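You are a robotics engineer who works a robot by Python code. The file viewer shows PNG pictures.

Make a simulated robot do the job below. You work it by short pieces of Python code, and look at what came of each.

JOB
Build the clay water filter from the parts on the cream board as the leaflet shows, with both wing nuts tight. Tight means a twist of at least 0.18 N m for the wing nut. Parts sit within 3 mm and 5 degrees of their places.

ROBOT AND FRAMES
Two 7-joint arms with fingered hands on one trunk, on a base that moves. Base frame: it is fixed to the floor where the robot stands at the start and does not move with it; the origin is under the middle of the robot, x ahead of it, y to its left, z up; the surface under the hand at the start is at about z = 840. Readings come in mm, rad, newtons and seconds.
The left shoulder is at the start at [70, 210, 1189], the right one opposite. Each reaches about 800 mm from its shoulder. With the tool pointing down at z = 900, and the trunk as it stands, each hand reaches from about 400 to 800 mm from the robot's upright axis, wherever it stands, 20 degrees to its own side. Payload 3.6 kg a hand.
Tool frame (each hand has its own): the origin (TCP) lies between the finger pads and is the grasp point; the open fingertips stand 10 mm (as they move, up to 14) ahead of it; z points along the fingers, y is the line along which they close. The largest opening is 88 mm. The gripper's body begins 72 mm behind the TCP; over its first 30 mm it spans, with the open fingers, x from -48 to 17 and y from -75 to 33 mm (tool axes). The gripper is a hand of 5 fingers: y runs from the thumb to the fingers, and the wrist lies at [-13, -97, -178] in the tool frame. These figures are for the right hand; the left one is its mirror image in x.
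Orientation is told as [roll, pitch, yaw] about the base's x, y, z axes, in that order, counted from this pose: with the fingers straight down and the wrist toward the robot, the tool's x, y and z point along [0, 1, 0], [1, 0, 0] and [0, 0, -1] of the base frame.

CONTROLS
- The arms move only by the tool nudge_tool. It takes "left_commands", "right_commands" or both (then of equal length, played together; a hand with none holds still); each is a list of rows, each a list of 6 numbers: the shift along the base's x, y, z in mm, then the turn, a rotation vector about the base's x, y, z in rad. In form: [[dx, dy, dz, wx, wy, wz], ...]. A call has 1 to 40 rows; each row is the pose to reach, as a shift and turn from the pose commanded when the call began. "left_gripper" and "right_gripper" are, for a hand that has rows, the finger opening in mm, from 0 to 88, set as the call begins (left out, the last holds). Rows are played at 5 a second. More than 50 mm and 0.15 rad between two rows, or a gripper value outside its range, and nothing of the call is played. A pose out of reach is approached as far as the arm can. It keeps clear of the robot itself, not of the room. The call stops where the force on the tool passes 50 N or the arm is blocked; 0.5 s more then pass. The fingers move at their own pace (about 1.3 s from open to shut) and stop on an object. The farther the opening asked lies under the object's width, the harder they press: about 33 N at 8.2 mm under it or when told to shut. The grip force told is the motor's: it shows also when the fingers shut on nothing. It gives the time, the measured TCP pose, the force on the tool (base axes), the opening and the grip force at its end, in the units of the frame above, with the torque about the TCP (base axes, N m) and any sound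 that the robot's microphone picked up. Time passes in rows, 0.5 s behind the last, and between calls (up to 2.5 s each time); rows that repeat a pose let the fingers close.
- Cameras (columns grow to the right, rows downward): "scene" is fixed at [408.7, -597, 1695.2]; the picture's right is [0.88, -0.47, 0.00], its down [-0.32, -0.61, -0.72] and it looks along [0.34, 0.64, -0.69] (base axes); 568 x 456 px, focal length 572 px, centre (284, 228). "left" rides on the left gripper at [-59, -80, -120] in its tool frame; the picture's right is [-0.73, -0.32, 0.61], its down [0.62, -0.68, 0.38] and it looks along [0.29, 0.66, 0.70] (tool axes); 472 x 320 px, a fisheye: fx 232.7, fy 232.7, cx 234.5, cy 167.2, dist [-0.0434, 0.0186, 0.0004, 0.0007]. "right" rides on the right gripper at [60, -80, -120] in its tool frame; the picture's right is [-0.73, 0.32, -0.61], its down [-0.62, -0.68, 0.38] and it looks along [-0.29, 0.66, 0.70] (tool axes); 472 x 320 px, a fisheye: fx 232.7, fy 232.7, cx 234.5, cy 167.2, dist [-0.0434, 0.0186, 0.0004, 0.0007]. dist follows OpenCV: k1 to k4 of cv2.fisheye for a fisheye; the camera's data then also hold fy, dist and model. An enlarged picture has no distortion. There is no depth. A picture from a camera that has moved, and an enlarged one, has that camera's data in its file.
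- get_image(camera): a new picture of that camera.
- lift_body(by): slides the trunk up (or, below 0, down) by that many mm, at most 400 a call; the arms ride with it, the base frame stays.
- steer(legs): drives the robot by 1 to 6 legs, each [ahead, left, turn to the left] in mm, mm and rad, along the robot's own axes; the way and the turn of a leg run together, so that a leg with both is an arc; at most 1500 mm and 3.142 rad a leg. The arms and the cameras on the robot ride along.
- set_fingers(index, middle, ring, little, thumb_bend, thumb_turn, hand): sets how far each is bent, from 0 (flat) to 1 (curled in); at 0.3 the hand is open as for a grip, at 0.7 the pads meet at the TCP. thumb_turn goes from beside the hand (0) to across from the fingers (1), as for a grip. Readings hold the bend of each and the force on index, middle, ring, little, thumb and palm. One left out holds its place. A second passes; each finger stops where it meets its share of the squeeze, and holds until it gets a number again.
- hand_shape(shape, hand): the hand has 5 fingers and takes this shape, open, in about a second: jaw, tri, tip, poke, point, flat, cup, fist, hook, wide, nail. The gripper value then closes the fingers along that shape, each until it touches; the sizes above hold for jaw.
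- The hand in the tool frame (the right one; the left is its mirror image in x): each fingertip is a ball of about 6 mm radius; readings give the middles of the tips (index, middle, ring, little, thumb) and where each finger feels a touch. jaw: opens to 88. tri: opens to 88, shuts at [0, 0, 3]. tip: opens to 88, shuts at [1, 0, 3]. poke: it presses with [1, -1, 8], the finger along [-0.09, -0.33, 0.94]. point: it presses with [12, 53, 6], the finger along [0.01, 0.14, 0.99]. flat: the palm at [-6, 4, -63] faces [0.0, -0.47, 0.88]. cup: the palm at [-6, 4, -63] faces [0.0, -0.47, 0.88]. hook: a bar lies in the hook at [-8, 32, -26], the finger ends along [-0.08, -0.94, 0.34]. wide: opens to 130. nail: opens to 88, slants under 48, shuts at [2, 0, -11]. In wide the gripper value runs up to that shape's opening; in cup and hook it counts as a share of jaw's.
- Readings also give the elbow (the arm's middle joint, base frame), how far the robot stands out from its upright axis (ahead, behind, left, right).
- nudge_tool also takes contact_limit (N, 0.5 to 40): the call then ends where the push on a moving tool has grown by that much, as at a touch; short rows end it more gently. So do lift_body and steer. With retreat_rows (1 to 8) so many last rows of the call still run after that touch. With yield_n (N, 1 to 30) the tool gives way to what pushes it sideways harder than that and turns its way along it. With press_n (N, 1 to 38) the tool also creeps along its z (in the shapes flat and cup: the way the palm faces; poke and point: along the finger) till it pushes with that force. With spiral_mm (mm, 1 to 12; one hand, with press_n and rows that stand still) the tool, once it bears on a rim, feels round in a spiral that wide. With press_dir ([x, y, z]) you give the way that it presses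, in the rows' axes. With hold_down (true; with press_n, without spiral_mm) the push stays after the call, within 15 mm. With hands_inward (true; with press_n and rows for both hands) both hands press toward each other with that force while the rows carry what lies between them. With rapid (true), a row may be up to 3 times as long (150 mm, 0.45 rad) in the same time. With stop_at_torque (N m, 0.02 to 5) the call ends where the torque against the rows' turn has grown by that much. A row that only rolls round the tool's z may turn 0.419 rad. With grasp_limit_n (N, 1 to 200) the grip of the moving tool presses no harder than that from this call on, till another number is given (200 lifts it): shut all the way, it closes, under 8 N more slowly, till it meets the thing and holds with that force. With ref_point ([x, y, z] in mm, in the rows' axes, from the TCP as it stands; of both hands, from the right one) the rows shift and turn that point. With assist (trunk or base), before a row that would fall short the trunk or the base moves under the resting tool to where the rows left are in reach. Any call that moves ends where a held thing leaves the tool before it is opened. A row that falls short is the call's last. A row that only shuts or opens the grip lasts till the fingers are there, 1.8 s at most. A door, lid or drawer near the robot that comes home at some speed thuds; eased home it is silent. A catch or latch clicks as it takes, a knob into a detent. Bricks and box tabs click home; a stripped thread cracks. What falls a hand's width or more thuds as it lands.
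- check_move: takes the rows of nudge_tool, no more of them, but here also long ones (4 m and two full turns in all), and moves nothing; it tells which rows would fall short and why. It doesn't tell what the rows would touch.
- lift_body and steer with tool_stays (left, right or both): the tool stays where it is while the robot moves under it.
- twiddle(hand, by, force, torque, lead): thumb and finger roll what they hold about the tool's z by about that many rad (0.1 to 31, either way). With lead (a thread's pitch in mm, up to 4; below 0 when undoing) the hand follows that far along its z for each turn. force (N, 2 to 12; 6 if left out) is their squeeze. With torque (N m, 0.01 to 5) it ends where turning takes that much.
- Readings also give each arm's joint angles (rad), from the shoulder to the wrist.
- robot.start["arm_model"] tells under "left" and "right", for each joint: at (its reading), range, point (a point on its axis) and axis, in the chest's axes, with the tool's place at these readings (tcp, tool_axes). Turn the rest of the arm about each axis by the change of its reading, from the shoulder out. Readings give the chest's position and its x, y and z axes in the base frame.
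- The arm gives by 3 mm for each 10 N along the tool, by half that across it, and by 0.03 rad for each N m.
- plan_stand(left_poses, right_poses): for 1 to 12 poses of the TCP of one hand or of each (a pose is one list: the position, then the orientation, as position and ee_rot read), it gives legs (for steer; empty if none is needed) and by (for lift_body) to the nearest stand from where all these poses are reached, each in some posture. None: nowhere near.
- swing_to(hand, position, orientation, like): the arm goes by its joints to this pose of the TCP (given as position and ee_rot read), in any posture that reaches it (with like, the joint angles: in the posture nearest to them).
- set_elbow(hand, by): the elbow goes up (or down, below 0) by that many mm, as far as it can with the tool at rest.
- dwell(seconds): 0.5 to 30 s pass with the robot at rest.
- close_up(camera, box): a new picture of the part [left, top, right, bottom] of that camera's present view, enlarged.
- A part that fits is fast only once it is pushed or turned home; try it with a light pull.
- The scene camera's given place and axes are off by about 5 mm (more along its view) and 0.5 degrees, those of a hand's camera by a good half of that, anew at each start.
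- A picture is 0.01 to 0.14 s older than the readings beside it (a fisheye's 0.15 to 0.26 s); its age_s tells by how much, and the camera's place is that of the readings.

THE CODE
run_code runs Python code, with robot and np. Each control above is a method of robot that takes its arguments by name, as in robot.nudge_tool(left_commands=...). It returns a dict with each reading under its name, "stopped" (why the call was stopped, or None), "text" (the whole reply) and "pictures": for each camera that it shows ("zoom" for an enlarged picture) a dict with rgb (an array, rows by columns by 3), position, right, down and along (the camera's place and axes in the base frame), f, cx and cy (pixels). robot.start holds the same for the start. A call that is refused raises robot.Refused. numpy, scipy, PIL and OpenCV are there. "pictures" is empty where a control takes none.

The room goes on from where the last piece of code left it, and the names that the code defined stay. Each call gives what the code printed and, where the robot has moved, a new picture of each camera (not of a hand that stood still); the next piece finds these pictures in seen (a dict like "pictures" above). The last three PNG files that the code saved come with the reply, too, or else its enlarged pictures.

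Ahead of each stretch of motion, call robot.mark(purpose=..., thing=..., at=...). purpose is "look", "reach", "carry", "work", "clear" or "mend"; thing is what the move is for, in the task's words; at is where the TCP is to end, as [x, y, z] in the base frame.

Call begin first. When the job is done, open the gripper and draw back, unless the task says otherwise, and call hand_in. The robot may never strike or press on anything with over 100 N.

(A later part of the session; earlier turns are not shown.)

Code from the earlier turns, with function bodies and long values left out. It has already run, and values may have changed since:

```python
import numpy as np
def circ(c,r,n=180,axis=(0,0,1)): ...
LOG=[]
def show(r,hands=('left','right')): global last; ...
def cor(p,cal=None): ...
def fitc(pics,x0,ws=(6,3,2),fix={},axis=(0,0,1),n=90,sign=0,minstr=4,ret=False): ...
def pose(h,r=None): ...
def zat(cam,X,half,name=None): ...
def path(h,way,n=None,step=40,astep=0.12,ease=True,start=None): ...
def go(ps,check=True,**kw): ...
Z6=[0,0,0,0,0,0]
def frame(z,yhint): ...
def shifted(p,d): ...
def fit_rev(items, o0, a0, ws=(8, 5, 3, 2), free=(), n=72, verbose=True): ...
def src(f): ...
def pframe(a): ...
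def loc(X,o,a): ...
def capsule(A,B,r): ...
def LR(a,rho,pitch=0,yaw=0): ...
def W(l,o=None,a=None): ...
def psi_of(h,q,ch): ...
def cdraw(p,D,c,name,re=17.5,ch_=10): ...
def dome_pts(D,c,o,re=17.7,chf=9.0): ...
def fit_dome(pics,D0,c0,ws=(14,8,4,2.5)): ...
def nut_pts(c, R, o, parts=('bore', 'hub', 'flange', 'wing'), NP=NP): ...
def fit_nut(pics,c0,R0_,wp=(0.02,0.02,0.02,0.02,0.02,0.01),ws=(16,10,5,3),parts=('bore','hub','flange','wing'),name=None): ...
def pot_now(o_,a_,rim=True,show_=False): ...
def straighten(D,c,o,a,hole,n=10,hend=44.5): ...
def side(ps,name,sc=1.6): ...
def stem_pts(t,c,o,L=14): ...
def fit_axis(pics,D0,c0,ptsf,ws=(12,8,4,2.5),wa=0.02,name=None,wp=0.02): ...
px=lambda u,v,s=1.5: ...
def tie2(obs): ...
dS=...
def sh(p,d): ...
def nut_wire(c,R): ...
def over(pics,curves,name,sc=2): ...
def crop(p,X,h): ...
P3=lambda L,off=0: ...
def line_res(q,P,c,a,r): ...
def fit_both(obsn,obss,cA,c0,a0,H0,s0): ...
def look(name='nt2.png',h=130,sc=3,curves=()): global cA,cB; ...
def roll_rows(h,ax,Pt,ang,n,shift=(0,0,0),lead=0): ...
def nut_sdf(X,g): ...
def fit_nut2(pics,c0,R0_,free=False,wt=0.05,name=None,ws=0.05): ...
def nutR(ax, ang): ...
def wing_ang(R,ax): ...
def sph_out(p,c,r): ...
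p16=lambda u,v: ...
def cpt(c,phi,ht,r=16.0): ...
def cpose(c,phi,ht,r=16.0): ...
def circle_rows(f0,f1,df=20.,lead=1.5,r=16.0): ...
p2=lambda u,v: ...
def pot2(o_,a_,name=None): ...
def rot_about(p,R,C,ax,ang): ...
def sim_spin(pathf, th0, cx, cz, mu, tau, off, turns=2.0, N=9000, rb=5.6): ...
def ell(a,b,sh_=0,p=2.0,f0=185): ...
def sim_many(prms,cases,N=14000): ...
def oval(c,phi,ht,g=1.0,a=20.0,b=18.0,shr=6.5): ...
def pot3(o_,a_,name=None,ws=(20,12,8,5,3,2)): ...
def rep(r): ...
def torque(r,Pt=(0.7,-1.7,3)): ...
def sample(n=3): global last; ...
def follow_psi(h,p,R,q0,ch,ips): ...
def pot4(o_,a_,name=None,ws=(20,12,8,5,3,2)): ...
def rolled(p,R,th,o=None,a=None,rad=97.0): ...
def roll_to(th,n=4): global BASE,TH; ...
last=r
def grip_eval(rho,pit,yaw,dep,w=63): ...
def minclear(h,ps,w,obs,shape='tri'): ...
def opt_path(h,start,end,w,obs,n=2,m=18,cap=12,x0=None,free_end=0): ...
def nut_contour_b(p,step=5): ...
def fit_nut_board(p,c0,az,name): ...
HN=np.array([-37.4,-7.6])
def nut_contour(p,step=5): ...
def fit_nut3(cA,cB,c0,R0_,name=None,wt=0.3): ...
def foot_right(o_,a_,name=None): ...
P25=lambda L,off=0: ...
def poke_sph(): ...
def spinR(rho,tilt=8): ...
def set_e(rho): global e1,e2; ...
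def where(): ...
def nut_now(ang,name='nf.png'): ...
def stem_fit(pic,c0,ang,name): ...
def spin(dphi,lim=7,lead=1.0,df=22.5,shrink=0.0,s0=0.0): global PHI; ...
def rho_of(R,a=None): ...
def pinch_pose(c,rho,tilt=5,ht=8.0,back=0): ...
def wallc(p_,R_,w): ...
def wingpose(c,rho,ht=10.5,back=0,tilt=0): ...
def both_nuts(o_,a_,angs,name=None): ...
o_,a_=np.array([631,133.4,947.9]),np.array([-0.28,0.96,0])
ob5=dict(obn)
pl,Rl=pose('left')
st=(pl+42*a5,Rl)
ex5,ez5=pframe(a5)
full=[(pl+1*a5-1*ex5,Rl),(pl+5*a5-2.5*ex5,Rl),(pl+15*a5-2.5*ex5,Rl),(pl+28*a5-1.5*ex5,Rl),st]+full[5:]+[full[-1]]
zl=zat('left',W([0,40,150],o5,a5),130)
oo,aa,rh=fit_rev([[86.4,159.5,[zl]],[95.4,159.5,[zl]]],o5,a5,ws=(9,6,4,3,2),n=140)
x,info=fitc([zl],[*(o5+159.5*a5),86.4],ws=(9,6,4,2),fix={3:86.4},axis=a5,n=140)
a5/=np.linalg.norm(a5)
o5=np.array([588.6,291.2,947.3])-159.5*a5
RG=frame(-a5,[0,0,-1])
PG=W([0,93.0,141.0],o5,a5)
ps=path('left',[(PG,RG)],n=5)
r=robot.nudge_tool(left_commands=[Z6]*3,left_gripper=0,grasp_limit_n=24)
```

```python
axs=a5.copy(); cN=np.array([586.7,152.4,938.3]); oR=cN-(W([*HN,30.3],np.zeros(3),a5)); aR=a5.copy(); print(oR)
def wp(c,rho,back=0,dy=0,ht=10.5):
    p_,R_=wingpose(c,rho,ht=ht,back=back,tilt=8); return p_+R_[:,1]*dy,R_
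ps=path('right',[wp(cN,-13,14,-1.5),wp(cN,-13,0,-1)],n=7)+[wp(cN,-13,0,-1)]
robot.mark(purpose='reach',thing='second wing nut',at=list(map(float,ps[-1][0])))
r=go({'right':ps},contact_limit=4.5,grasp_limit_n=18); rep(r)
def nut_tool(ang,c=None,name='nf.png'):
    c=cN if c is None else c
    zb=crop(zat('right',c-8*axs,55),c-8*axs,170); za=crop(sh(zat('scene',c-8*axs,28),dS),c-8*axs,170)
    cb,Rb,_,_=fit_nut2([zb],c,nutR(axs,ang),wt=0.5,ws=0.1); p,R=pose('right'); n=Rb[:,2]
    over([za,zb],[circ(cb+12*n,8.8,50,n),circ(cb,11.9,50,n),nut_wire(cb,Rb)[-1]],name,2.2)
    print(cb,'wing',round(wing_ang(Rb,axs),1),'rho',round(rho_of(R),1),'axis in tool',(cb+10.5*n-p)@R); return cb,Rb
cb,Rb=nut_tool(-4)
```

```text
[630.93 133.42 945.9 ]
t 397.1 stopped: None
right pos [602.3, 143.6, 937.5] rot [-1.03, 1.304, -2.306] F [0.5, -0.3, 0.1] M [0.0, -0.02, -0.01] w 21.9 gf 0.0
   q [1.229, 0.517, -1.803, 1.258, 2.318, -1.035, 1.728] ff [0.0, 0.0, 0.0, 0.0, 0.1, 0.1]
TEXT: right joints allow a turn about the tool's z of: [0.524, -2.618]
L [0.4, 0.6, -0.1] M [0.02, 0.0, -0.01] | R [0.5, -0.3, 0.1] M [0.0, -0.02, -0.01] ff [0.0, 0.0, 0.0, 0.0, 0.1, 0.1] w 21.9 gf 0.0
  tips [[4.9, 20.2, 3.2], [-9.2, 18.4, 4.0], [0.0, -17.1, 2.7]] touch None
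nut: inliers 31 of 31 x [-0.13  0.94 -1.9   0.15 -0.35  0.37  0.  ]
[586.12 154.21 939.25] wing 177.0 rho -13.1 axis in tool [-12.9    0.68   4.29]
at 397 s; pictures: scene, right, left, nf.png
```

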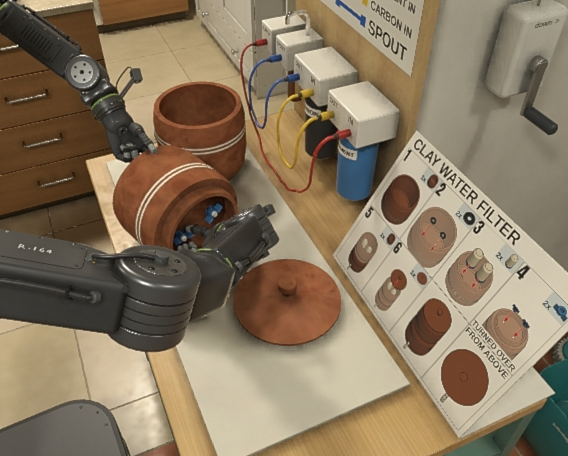

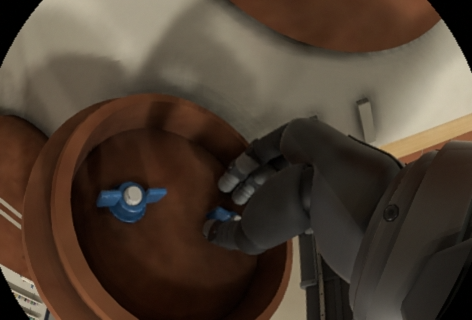

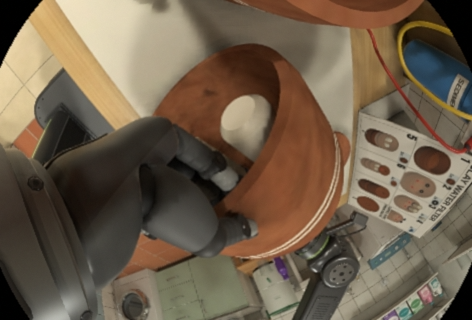

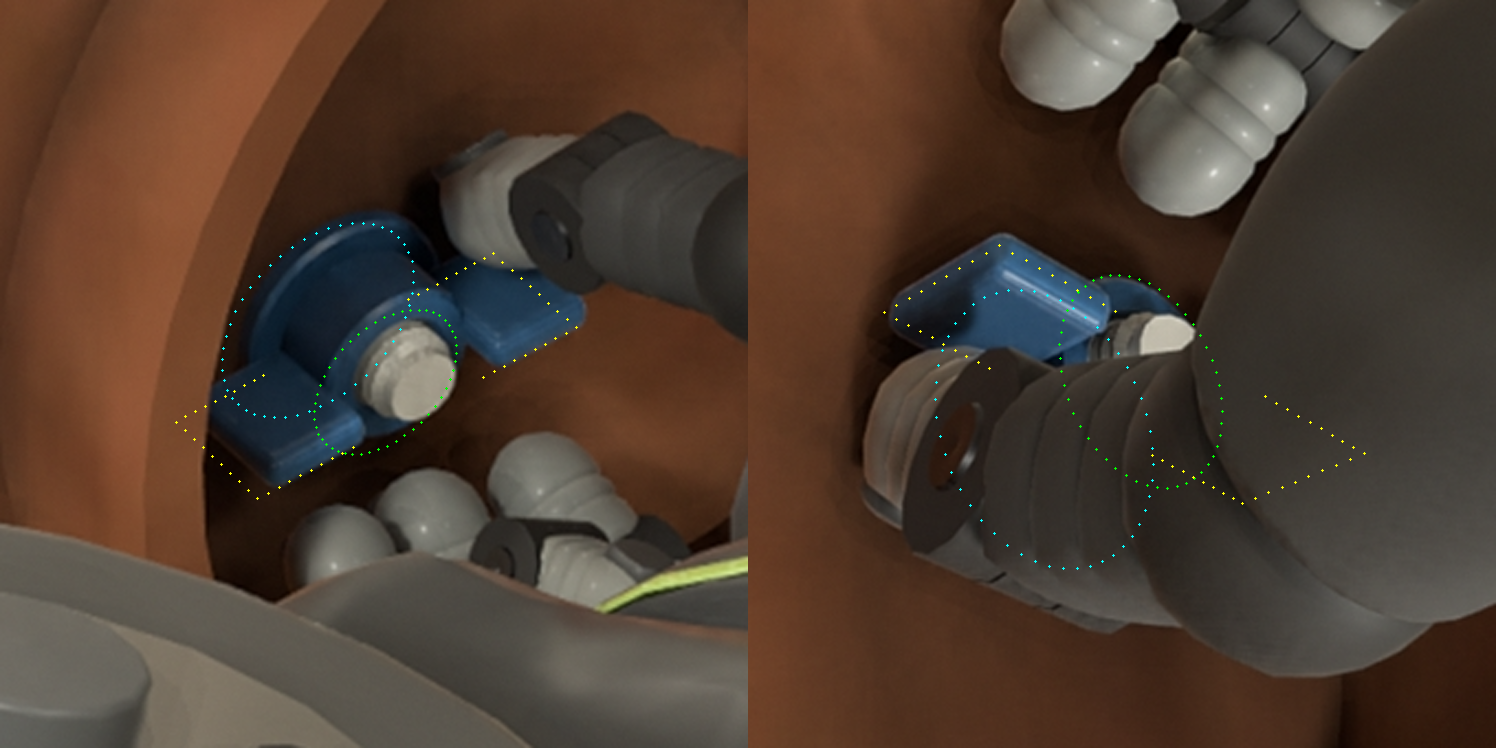

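```python
p,R=pose('right'); T_=np.array(last['right_fingertips'])@R.T+p
za=crop(sh(zat('scene',cN-8*axs,28),dS),cN-8*axs,200)
ca_,Ra_,_,_=fit_nut2([za],cN,nutR(axs,-4),wt=0.3,ws=0.05); q=cor(za); dv=ca_-q['position']; dv/=np.linalg.norm(dv); off=(ca_-cN)-((ca_-cN)@dv)*dv; print('scene offset',off,wing_ang(Ra_,axs))
zs=shifted(za,-off)
over([zs],[np.concatenate([circ(t,6,30,dv) for t in T_[[0,1,2,4]]]),circ(cN-12*axs,8.8,50,axs),nut_wire(cN,nutR(axs,-3.7))[-1]],'nf.png',2.5)
for t in T_[[0,1,2,4]]: print(loc(t,cN,axs))
```

```text
nut: inliers 62 of 92 x [ 2.9  -0.7  -4.1  -0.34  0.24 -0.12  0.  ]
scene offset [0.93 1.79 2.02] 175.65109205061077
[ 12.77 -21.83 -12.36]
[ -0.59 -17.01 -11.36]
[-13.65 -11.84 -15.45]
[16.34 15.33 -7.64]
at 397 s; pictures: nf.png
```

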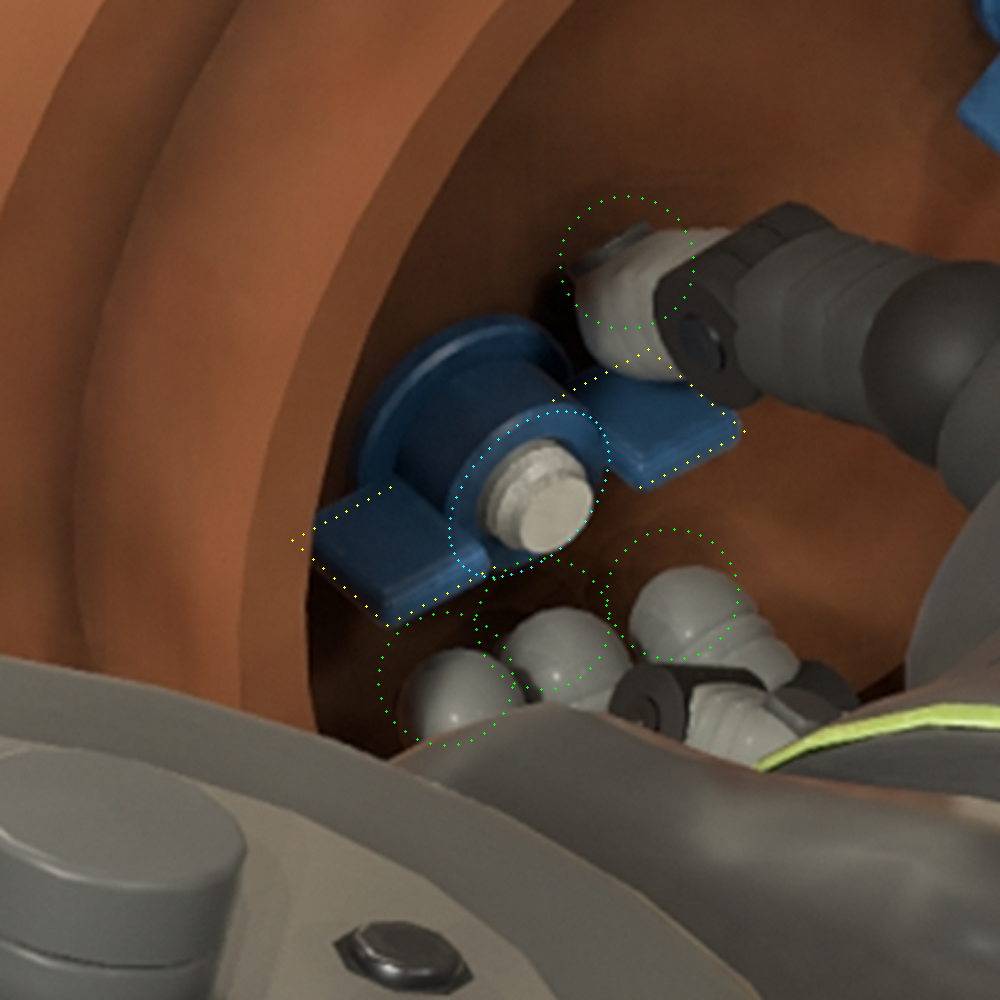

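```python
cN=np.array([587.0,154.3,939.8])
p_,R_=wingpose(cN,-15,ht=10.6,tilt=4.5); p_=p_-0.5*R_[:,1]; p,R=pose('right'); print(p_-p)
r=go({'right':path('right',[(p_,R_)],n=2)+[(p_,R_)]},contact_limit=4.5); rep(r)
def tips_view(name='nf.png',ang=-4):
    p,R=pose('right'); T_=np.array(last['right_fingertips'])@R.T+p
    za=crop(sh(zat('scene',cN-8*axs,28),dS),cN-8*axs,200); zb=crop(zat('right',cN-8*axs,60),cN-8*axs,200)
    ca_,Ra_,_,_=fit_nut2([za],cN,nutR(axs,ang),wt=0.5,ws=0.3); dv=ca_-cor(za)['position']; dv/=np.linalg.norm(dv)
    over([za,zb],[np.concatenate([circ(t,6,30,dv) for t in T_[[2,4]]]),circ(ca_+12*Ra_[:,2],8.8,50,Ra_[:,2]),nut_wire(ca_,Ra_)[-1]],name,1.9)
    print('wing',round(wing_ang(Ra_,axs),1),'rho',round(rho_of(R),1),'nut',ca_,'ring',loc(T_[2],cN,axs),'thumb',loc(T_[4],cN,axs),last['right_bend'])
tips_view()
```

```text
[-1.18  2.16 -0.08]
t 398.1 stopped: None
right pos [600.3, 146.2, 935.7] rot [-1.275, 1.301, -2.565] F [-0.7, -0.4, -0.2] M [0.03, 0.0, 0.01] w 21.7 gf 0.2
   q [1.222, 0.515, -1.815, 1.237, 2.405, -1.038, 1.689] ff [0.1, 0.0, 0.1, 0.0, 0.3, 0.0]
TEXT: right joints allow a turn about the tool's z of: [0.349, -2.618]
L [0.9, 0.0, 1.5] M [0.03, 0.02, 0.05] | R [-0.7, -0.4, -0.2] M [0.03, 0.0, 0.01] ff [0.1, 0.0, 0.1, 0.0, 0.3, 0.0] w 21.7 gf 0.2
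  tips [[4.9, 20.2, 3.2], [-9.2, 18.4, 4.0], [0.0, -15.2, 3.1]] touch None
nut: inliers 54 of 88 x [ 0.27  0.28 -0.19 -0.11  1.81 -1.78  0.  ]
wing 170.9 rho -14.8 nut [587.23 154.56 940.06] ring [-16.04 -14.48 -12.93] thumb [14.42 10.31 -7.12] [0.57, 0.58, 0.61, 1.0, 0.61, 1.0]
at 398 s; pictures: scene, right, left, nf.png
```

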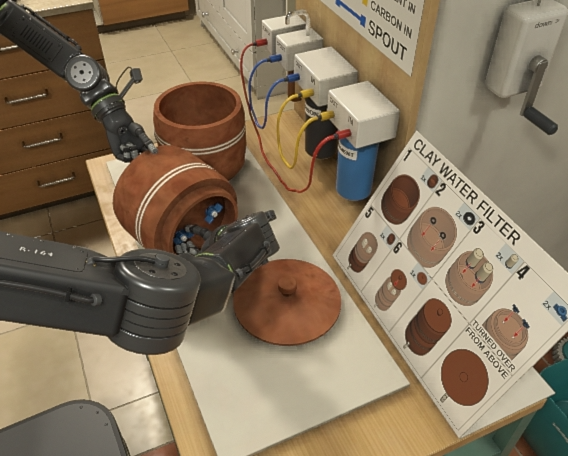

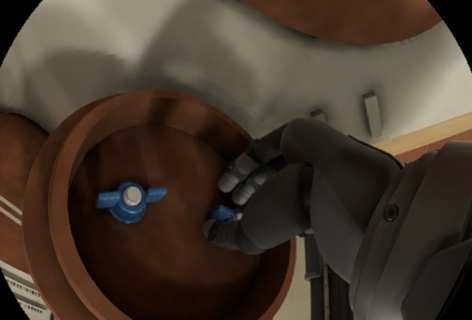

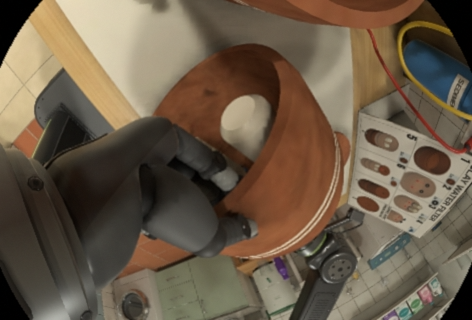

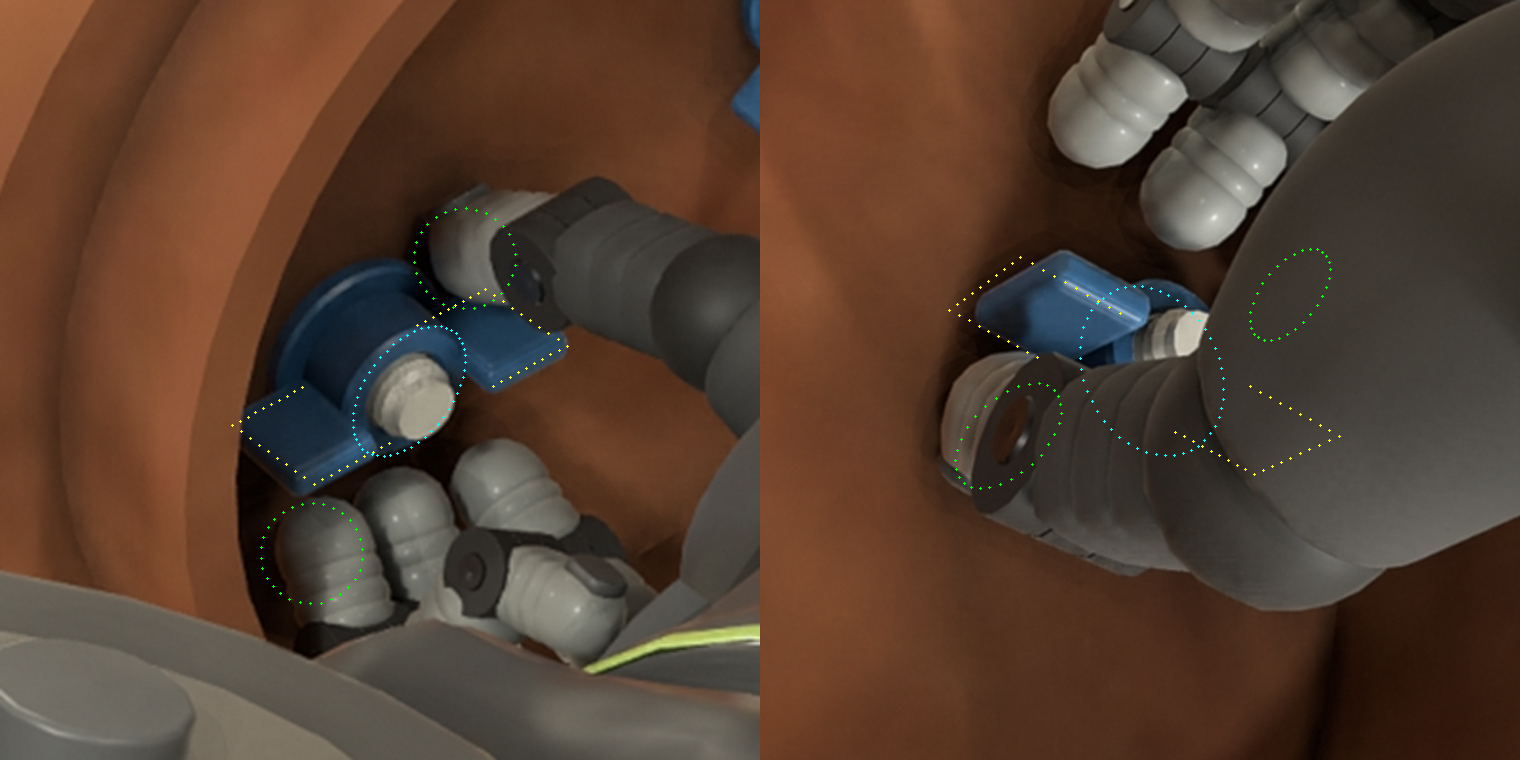

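```python
robot.mark(purpose='work',thing='second wing nut',at=list(map(float,pose('right')[0])))
R_ref=pose('right')[1].copy()
def tq(r):
    p,R=pose('right',r); F=np.array(r.get('right_mean force',r['right_contact_force'])); M=np.array(r['right_moment'])-np.cross((cN-10*axs-p)/1000,F); return round(float(-M@axs),3)
def st2(r):
    print('T',tq(r),'F',r.get('right_mean force',r['right_contact_force']),'ff',r['right_finger forces'],'gf',r['right_grasp_force'],'L',r['left_contact_force'],r['left_finger forces'])
    print('  tips',[r['right_fingertips'][i] for i in (1,2,4)],'touch',r.get('right_touch'),r['right_bend'])
r=robot.set_fingers(ring=0.72,thumb_bend=0.72,hand='right'); show(r,()); st2(r); tips_view()
```

```text
t 399.3 stopped: None
T 0.186 F [0.79, -0.51, 3.25] ff [0.0, 0.0, 6.4, 0.0, 9.6, 0.0] gf 8.0 L [0.9, 0.3, 0.9] [10.5, 12.1, 0.0, 0.0, 23.3, 0.0]
  tips [[-9.2, 18.4, 4.0], [-23.7, 6.7, -0.8], [-0.3, -5.8, 3.1]] touch [None, None, [-23.7, 4.2, -2.2], None, [-0.4, -5.5, 2.8]] [0.57, 0.58, 0.7, 1.0, 0.72, 1.0]
nut: inliers 43 of 75 x [ 0.32  0.3  -0.27  0.07  1.72 -1.94  0.  ]
wing 170.4 rho -14.3 nut [587.25 154.65 940.07] ring [-12.74  -2.14 -14.02] thumb [12.96  3.84 -9.27] [0.57, 0.58, 0.7, 1.0, 0.72, 1.0]
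at 399 s; pictures: scene, right, left, nf.png
```

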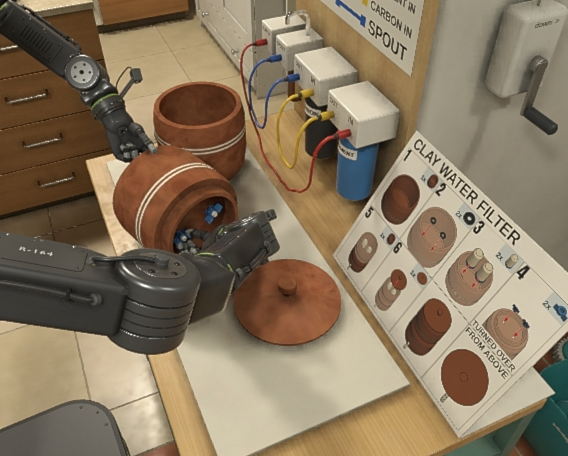

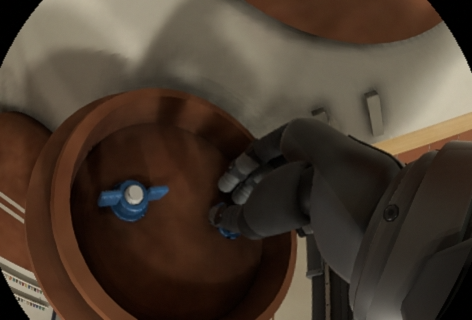

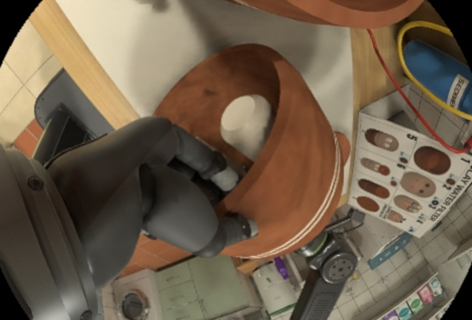

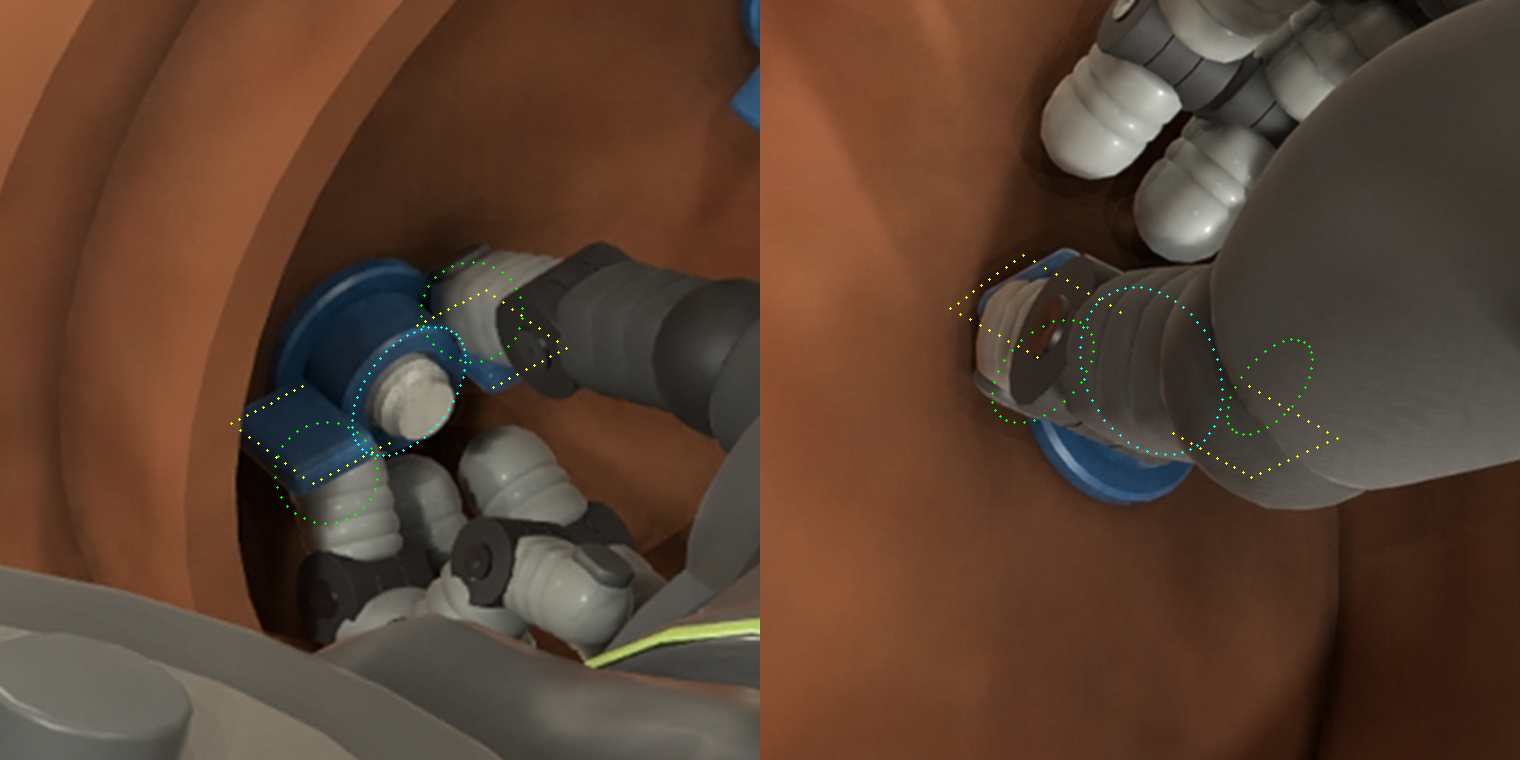

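```python
p,R=pose('right'); Pq=tuple((cN-10*axs-p)@R); print(Pq)
rows=roll_rows('right',axs,Pq,np.radians(20),10)
print(robot.check_move(right_commands=rows)['text'])
r=robot.nudge_tool(right_commands=rows,stop_at_torque=0.13,grasp_limit_n=30); show(r,('right',)); st2(r)
r=robot.dwell(seconds=0.5); last=r; st2(r); tips_view(ang=-12)
```

```text
(np.float64(-11.900950492628766), np.float64(1.1724313016337726), np.float64(2.8564829306543364))
every row is in reach
right fingertips at the last pose, as now bent (base frame): [[592.0, 145.0, 913.0], [581.0, 143.0, 922.0], [577.0, 138.0, 941.0], [598.0, 87.0, 960.0], [601.0, 150.0, 937.0]]
t 400.7 stopped: stopped in row 5 (right hand): the held thing left the tool; the commanded pose is now the measured one
right pos [600.5, 143.5, 936.6] rot [-1.358, 1.209, -2.639] F [0.7, -2.5, 1.2] M [0.09, -0.18, 0.1] w 14.8 gf 7.3
   q [1.222, 0.478, -1.813, 1.162, 2.433, -1.14, 1.73] ff [0.1, 0.0, 14.6, 0.0, 0.0, 0.0]
TEXT: right joints allow a turn about the tool's z of: [0.349, -2.618] | stopped in row 5 (right hand): the held thing left the tool; the commanded pose is now the measured one
T 0.21 F [0.7, -2.5, 1.2] ff [0.1, 0.0, 14.6, 0.0, 0.0, 0.0] gf 7.3 L [1.2, 0.7, 0.1] [8.8, 14.1, 0.1, 0.0, 22.4, 0.0]
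  tips [[-9.2, 18.4, 4.0], [-21.5, 5.4, -2.0], [-2.7, -9.0, 2.5]] touch [None, None, [-19.1, 4.3, 2.9], None, None] [0.57, 0.58, 0.71, 1.0, 0.71, 1.0]
T 0.267 F [1.11, -2.45, 1.09] ff [0.0, 0.1, 50.5, 0.1, 0.1, 0.0] gf 25.2 L [0.2, 0.9, 3.1] [8.1, 13.0, 0.0, 0.0, 23.7, 0.0]
  tips [[-9.2, 18.4, 4.0], [-23.0, 2.6, -3.1], [-3.8, -7.4, 2.3]] touch [None, None, [-21.9, 3.2, 1.9], None, None] [0.57, 0.58, 0.72, 1.0, 0.72, 1.0]
nut: inliers 44 of 87 x [-2.22 -0.16 -2.44  0.1   0.1   0.3   0.  ]
wing 168.9 rho -20.1 nut [584.22 156.04 940.11] ring [-12.45   3.31 -17.31] thumb [  8.86   5.66 -11.15] [0.57, 0.58, 0.72, 1.0, 0.72, 1.0]
at 401 s; pictures: scene, right, left, nf.png
```

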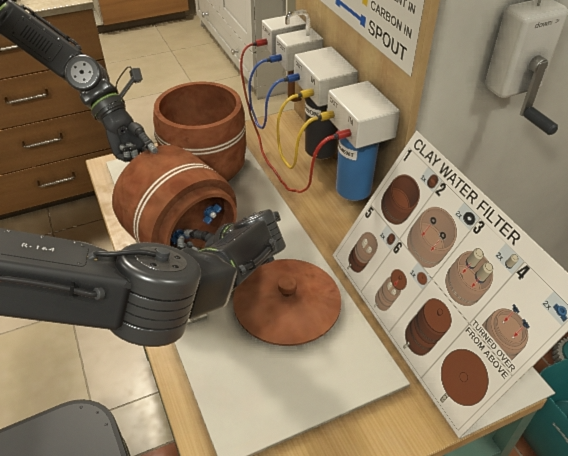

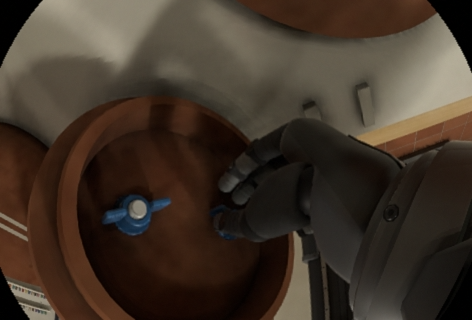

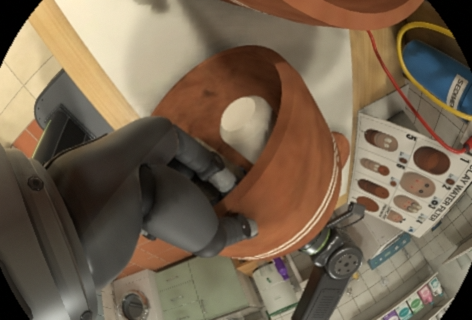

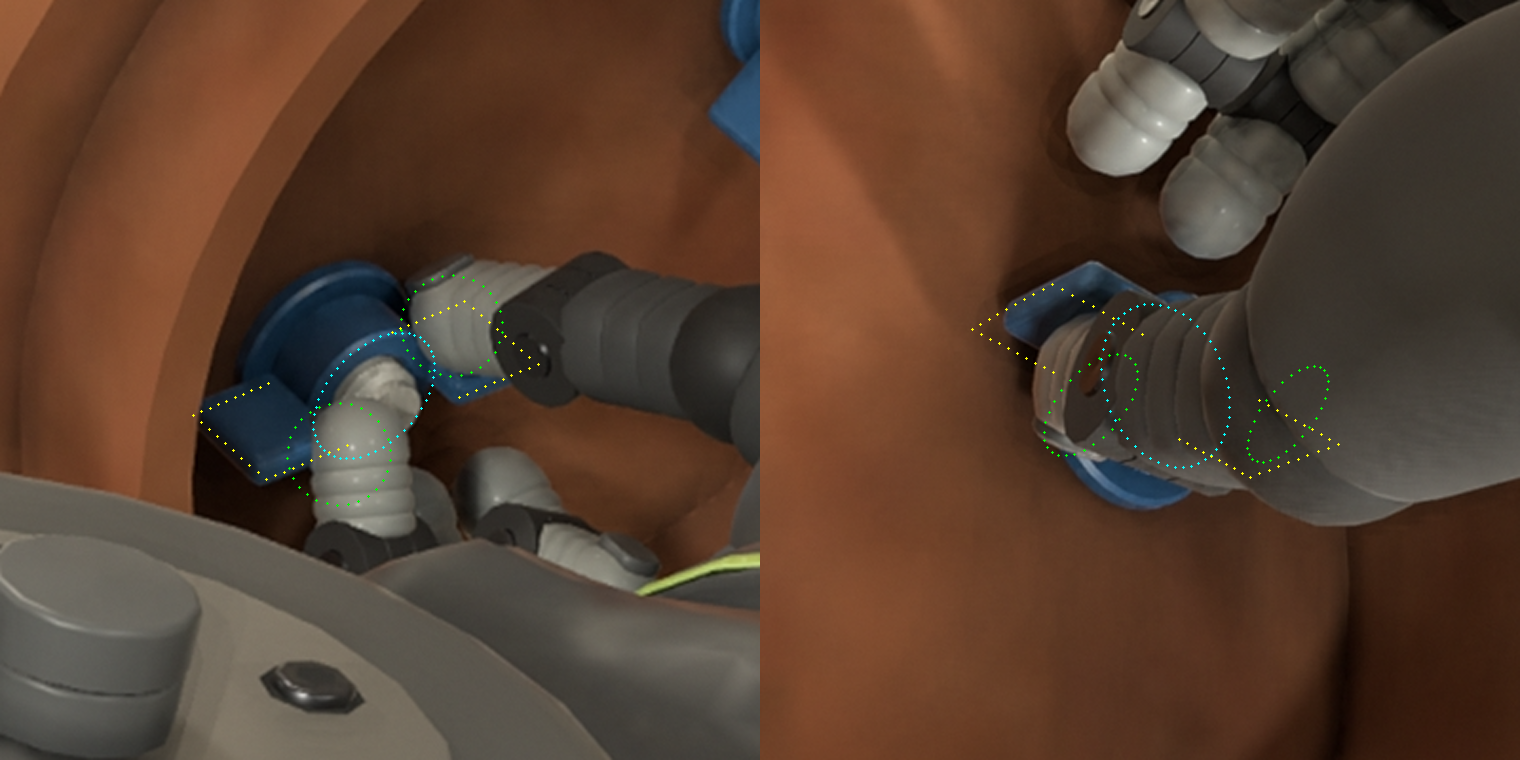

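```python
robot.mark(purpose='mend',thing='second wing nut',at=list(map(float,pose('right')[0])))
r=robot.set_fingers(ring=0.625,thumb_bend=0.6,middle=0.6,index=0.6,hand='right'); show(r,()); st2(r)
za=crop(sh(zat('scene',cN-8*axs,28),dS),cN-8*axs,200)
ca_,Ra_,_,_=fit_nut2([za],cN,nutR(axs,-6),wt=0.3,ws=0.1,name='z.png'); print(ca_,Ra_[:,2],wing_ang(Ra_,axs))
Xf=np.array([656.4,173.8,952.8]); zf=crop(sh(zat('scene',Xf-8*axs,22),dS),Xf-8*axs,150); cf,Rf,_,_=fit_nut2([zf],Xf,nutR(axs,32),wt=0.1,ws=0.1); print(cf,Rf[:,2],wing_ang(Rf,axs))
tips_view(ang=-8)
```

```text
t 402.4 stopped: None
T 0.04 F [-0.36, -1.08, 3.22] ff [0.1, 0.0, 0.0, 0.1, 0.0, 0.0] gf 0.1 L [0.1, 1.4, 1.1] [8.0, 14.4, 0.0, 0.0, 22.6, 0.1]
  tips [[-8.0, 16.0, 3.7], [-22.4, 15.3, -0.1], [-3.9, -16.9, 2.5]] touch None [0.6, 0.6, 0.63, 1.0, 0.6, 1.0]
nut: inliers 65 of 103 x [-1.55 -0.62 -3.82  0.36  0.06 -1.82  0.  ]
[584.42 157.54 939.35] [ 0.27 -0.96 -0.02] 168.7930745515788
nut: inliers 193 of 195 x [ 0.15  3.43  0.11 -0.04 -0.36 -0.33  0.  ]
[654.81 173.23 955.79] [ 0.26 -0.97 -0.01] 31.05437466130693
nut: inliers 62 of 101 x [-1.88 -0.15 -3.28  0.3  -0.06 -1.01  0.  ]
wing 169.1 rho -20.5 nut [584.29 156.94 939.91] ring [-13.85  -9.05 -14.9 ] thumb [14.64 14.36 -9.75] [0.6, 0.6, 0.63, 1.0, 0.6, 1.0]
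at 402 s; pictures: scene, right, left, z.png, nf.png
```

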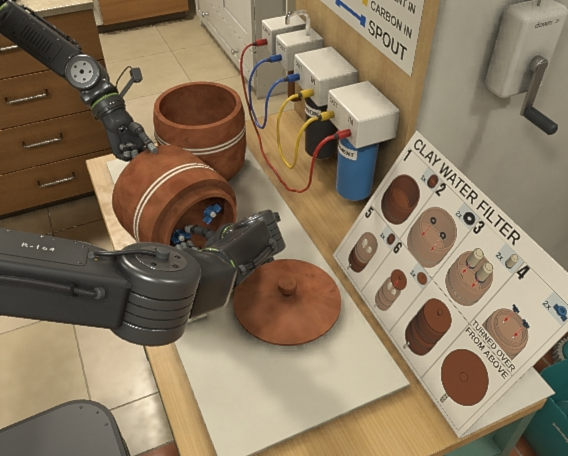

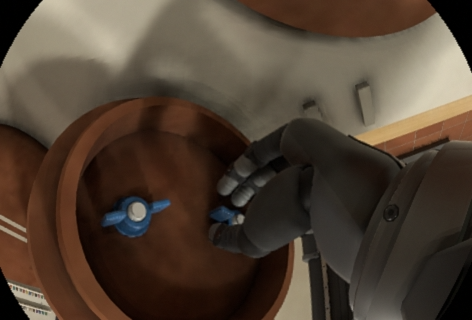

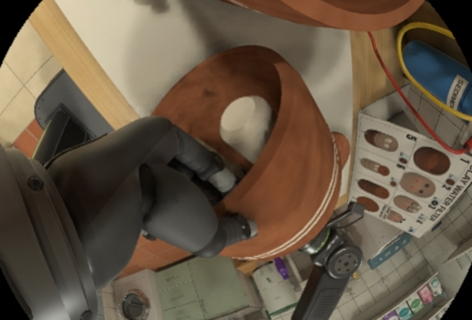

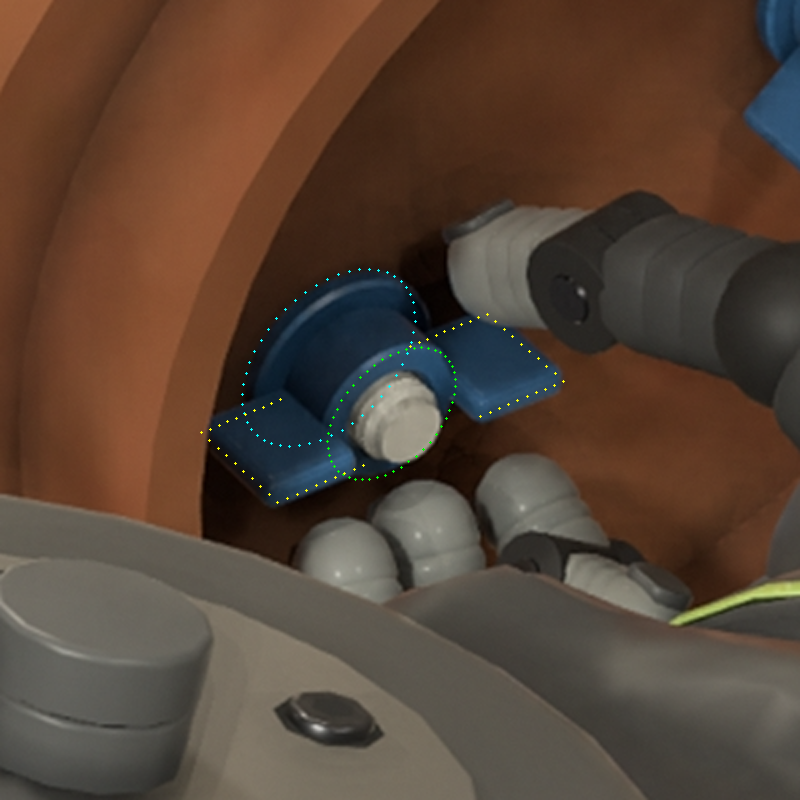

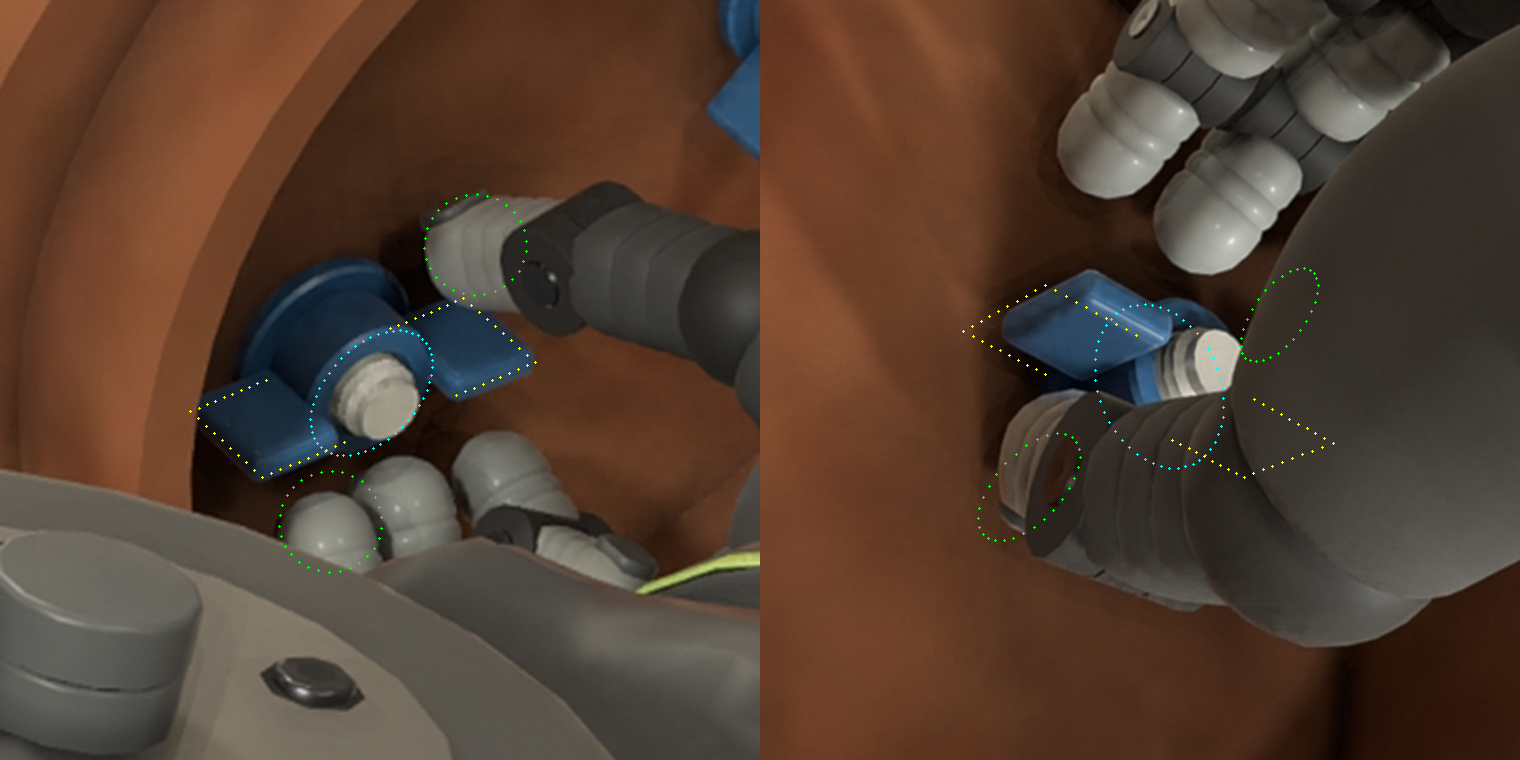

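```python
axs=np.array([-0.262,0.965,0.008]); axs/=np.linalg.norm(axs); p,R=pose('right')
Xf=np.array([654.5,174.5,953.5]); zb=crop(zat('right',Xf-8*axs,45),Xf-8*axs,150)
cf2,Rf2,df=fit_nut3(zf,zb,Xf,nutR(axs,31),wt=0.1,name='z.png'); print(cf2,Rf2[:,2],wing_ang(Rf2,axs))
ex,ez=pframe(axs); cN=cf2-74.3*(np.cos(np.radians(10.5))*ex+np.sin(np.radians(10.5))*ez); print('near',cN,'in tool',(cN-9*axs-p)@R)
zb2=crop(zat('right',cN-8*axs,60),cN-8*axs,200); T_=np.array(last['right_fingertips'])@R.T+p; dv=cN-cor(zb2)['position']; dv/=np.linalg.norm(dv)
cb,Rb,_,_=fit_nut2([zb2],cN,nutR(axs,-11),wt=1.0,ws=0.1); print(cb,wing_ang(Rb,axs),'in tool',(cb-9*axs-p)@R)
over([shifted(za,df),zb2],[np.concatenate([circ(t,6,30,dv) for t in T_[[0,1,4]]]),circ(cN-12*axs,8.8,50,axs),nut_wire(cN,nutR(axs,-11))[-1]],'nf.png',1.9)
for t in T_[[0,1,2,4]]: print(loc(t,cN,axs))
```

```text
nut: inliers 228 of 229 x [-0.76  1.66  4.06 -0.41 -0.77  0.52  0.  ]
nut: inliers 193 of 195 x [ 1.86  0.93 -2.34  0.28  0.67 -0.51  0.  ]
rays 45 deg; tie [-1.4 -1.7 -2.2] along right ray 1.2
[653.43 171.09 954.07] [ 0.24 -0.97 -0.01] 31.772399139261996
near [582.9  152.06 940.53] in tool [-17.19   2.64   3.76]
nut: inliers 35 of 36 x [ 1.07 -0.43 -0.4  -0.02 -0.31  0.27  0.  ]
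[583.73 152.7  939.91] 169.7635752365587 in tool [-16.06   2.85   4.18]
[ 15.29 -21.08 -11.26]
[  3.96 -15.68 -10.23]
[ -9.15  -9.67 -14.03]
[19.29 13.69 -8.4 ]
at 402 s; pictures: z.png, nf.png
```

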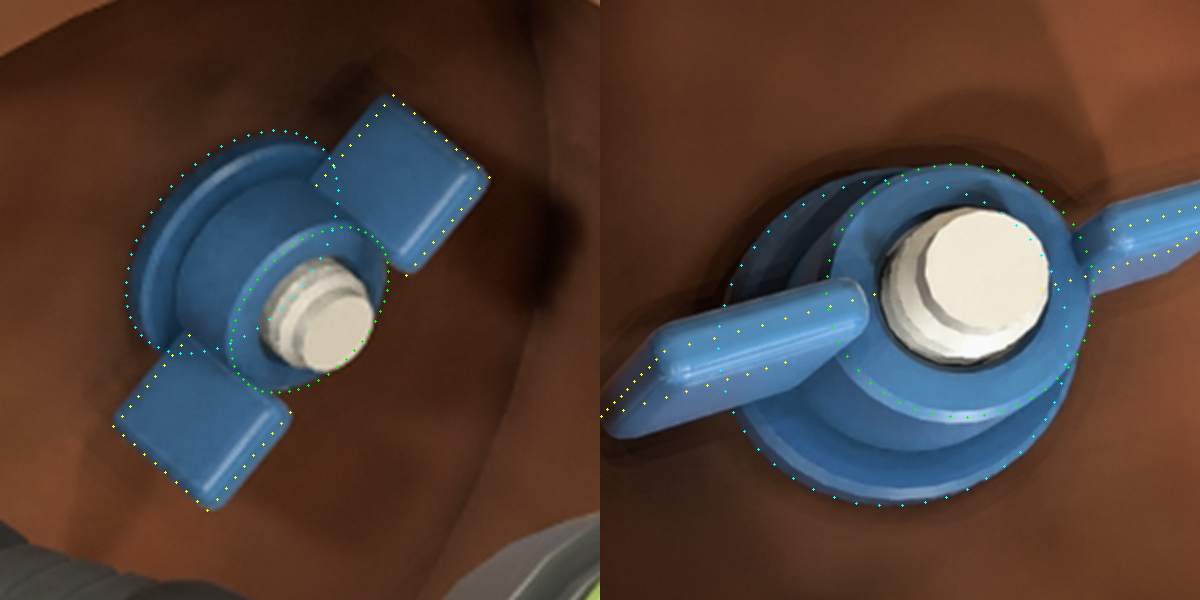

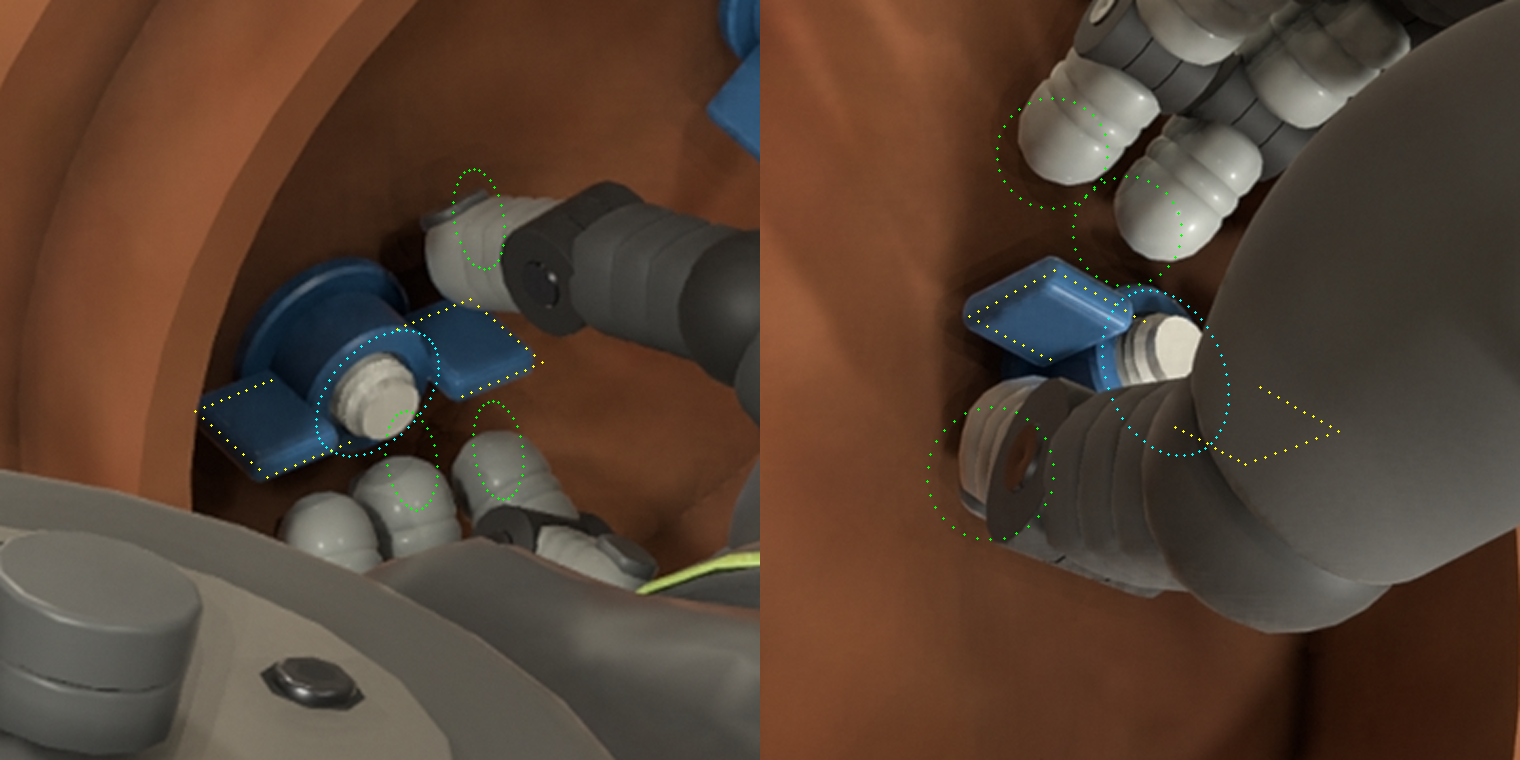

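```python
cN=np.array([584.5,154.3,941.8]); p,R=pose('right'); ex,ez=pframe(axs)
R_=spinR(-14,4.5); th=np.array([-1.5,-17,2.6]); p_=cN+18.6*ex+10.5*ez-8.8*axs-R_@th; print(p_-p,loc(p+R@th,cN,axs))
robot.mark(purpose='work',thing='second wing nut',at=list(map(float,p_)))
r=go({'right':path('right',[(p_,R_)],n=2)+[(p_,R_)]},contact_limit=4.5,grasp_limit_n=19); st2(r)
r=robot.set_fingers(thumb_bend=0.75,hand='right'); show(r,()); st2(r); tips_view(ang=-14)
```

```text
[ 0.57  1.66 -1.61] [ 19.43  11.68 -10.03]
t 403.3 stopped: None
right pos [601.6, 146.5, 935.1] rot [-1.285, 1.318, -2.58] F [0.6, 1.0, -0.2] M [-0.02, 0.03, 0.0] w 20.7 gf 0.0
   q [1.204, 0.518, -1.792, 1.237, 2.391, -1.033, 1.684] ff [0.0, 0.0, 0.1, 0.0, 0.0, 0.1]
TEXT: right joints allow a turn about the tool's z of: [0.349, -2.618]
T -0.032 F [0.6, 1.0, -0.2] ff [0.0, 0.0, 0.1, 0.0, 0.0, 0.1] gf 0.0 L [0.4, 1.0, -1.0] [8.1, 14.3, 0.0, 0.1, 22.6, 0.1]
  tips [[-8.0, 16.0, 3.7], [-21.9, 12.7, -0.2], [-3.9, -16.9, 2.5]] touch None [0.6, 0.6, 0.65, 1.0, 0.6, 1.0]
t 404.4 stopped: None
T 0.081 F [0.66, -0.24, 5.0] ff [0.0, 0.0, 0.0, 0.0, 0.0, 0.0] gf 0.1 L [0.8, 0.0, -0.1] [8.2, 14.5, 0.1, 0.0, 22.7, 0.0]
  tips [[-8.0, 16.0, 3.7], [-21.9, 12.7, -0.2], [-2.6, -7.9, 3.0]] touch None [0.6, 0.6, 0.65, 1.0, 0.71, 1.0]
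nut: inliers 49 of 81 x [-0.64 -0.14 -0.31 -0.83  0.2   0.77  0.  ]
wing 168.2 rho -13.9 nut [583.79 154.42 941.82] ring [ -9.17 -10.53 -13.8 ] thumb [14.44  4.54 -9.02] [0.6, 0.6, 0.65, 1.0, 0.71, 1.0]
at 404 s; pictures: scene, right, left, nf.png
```

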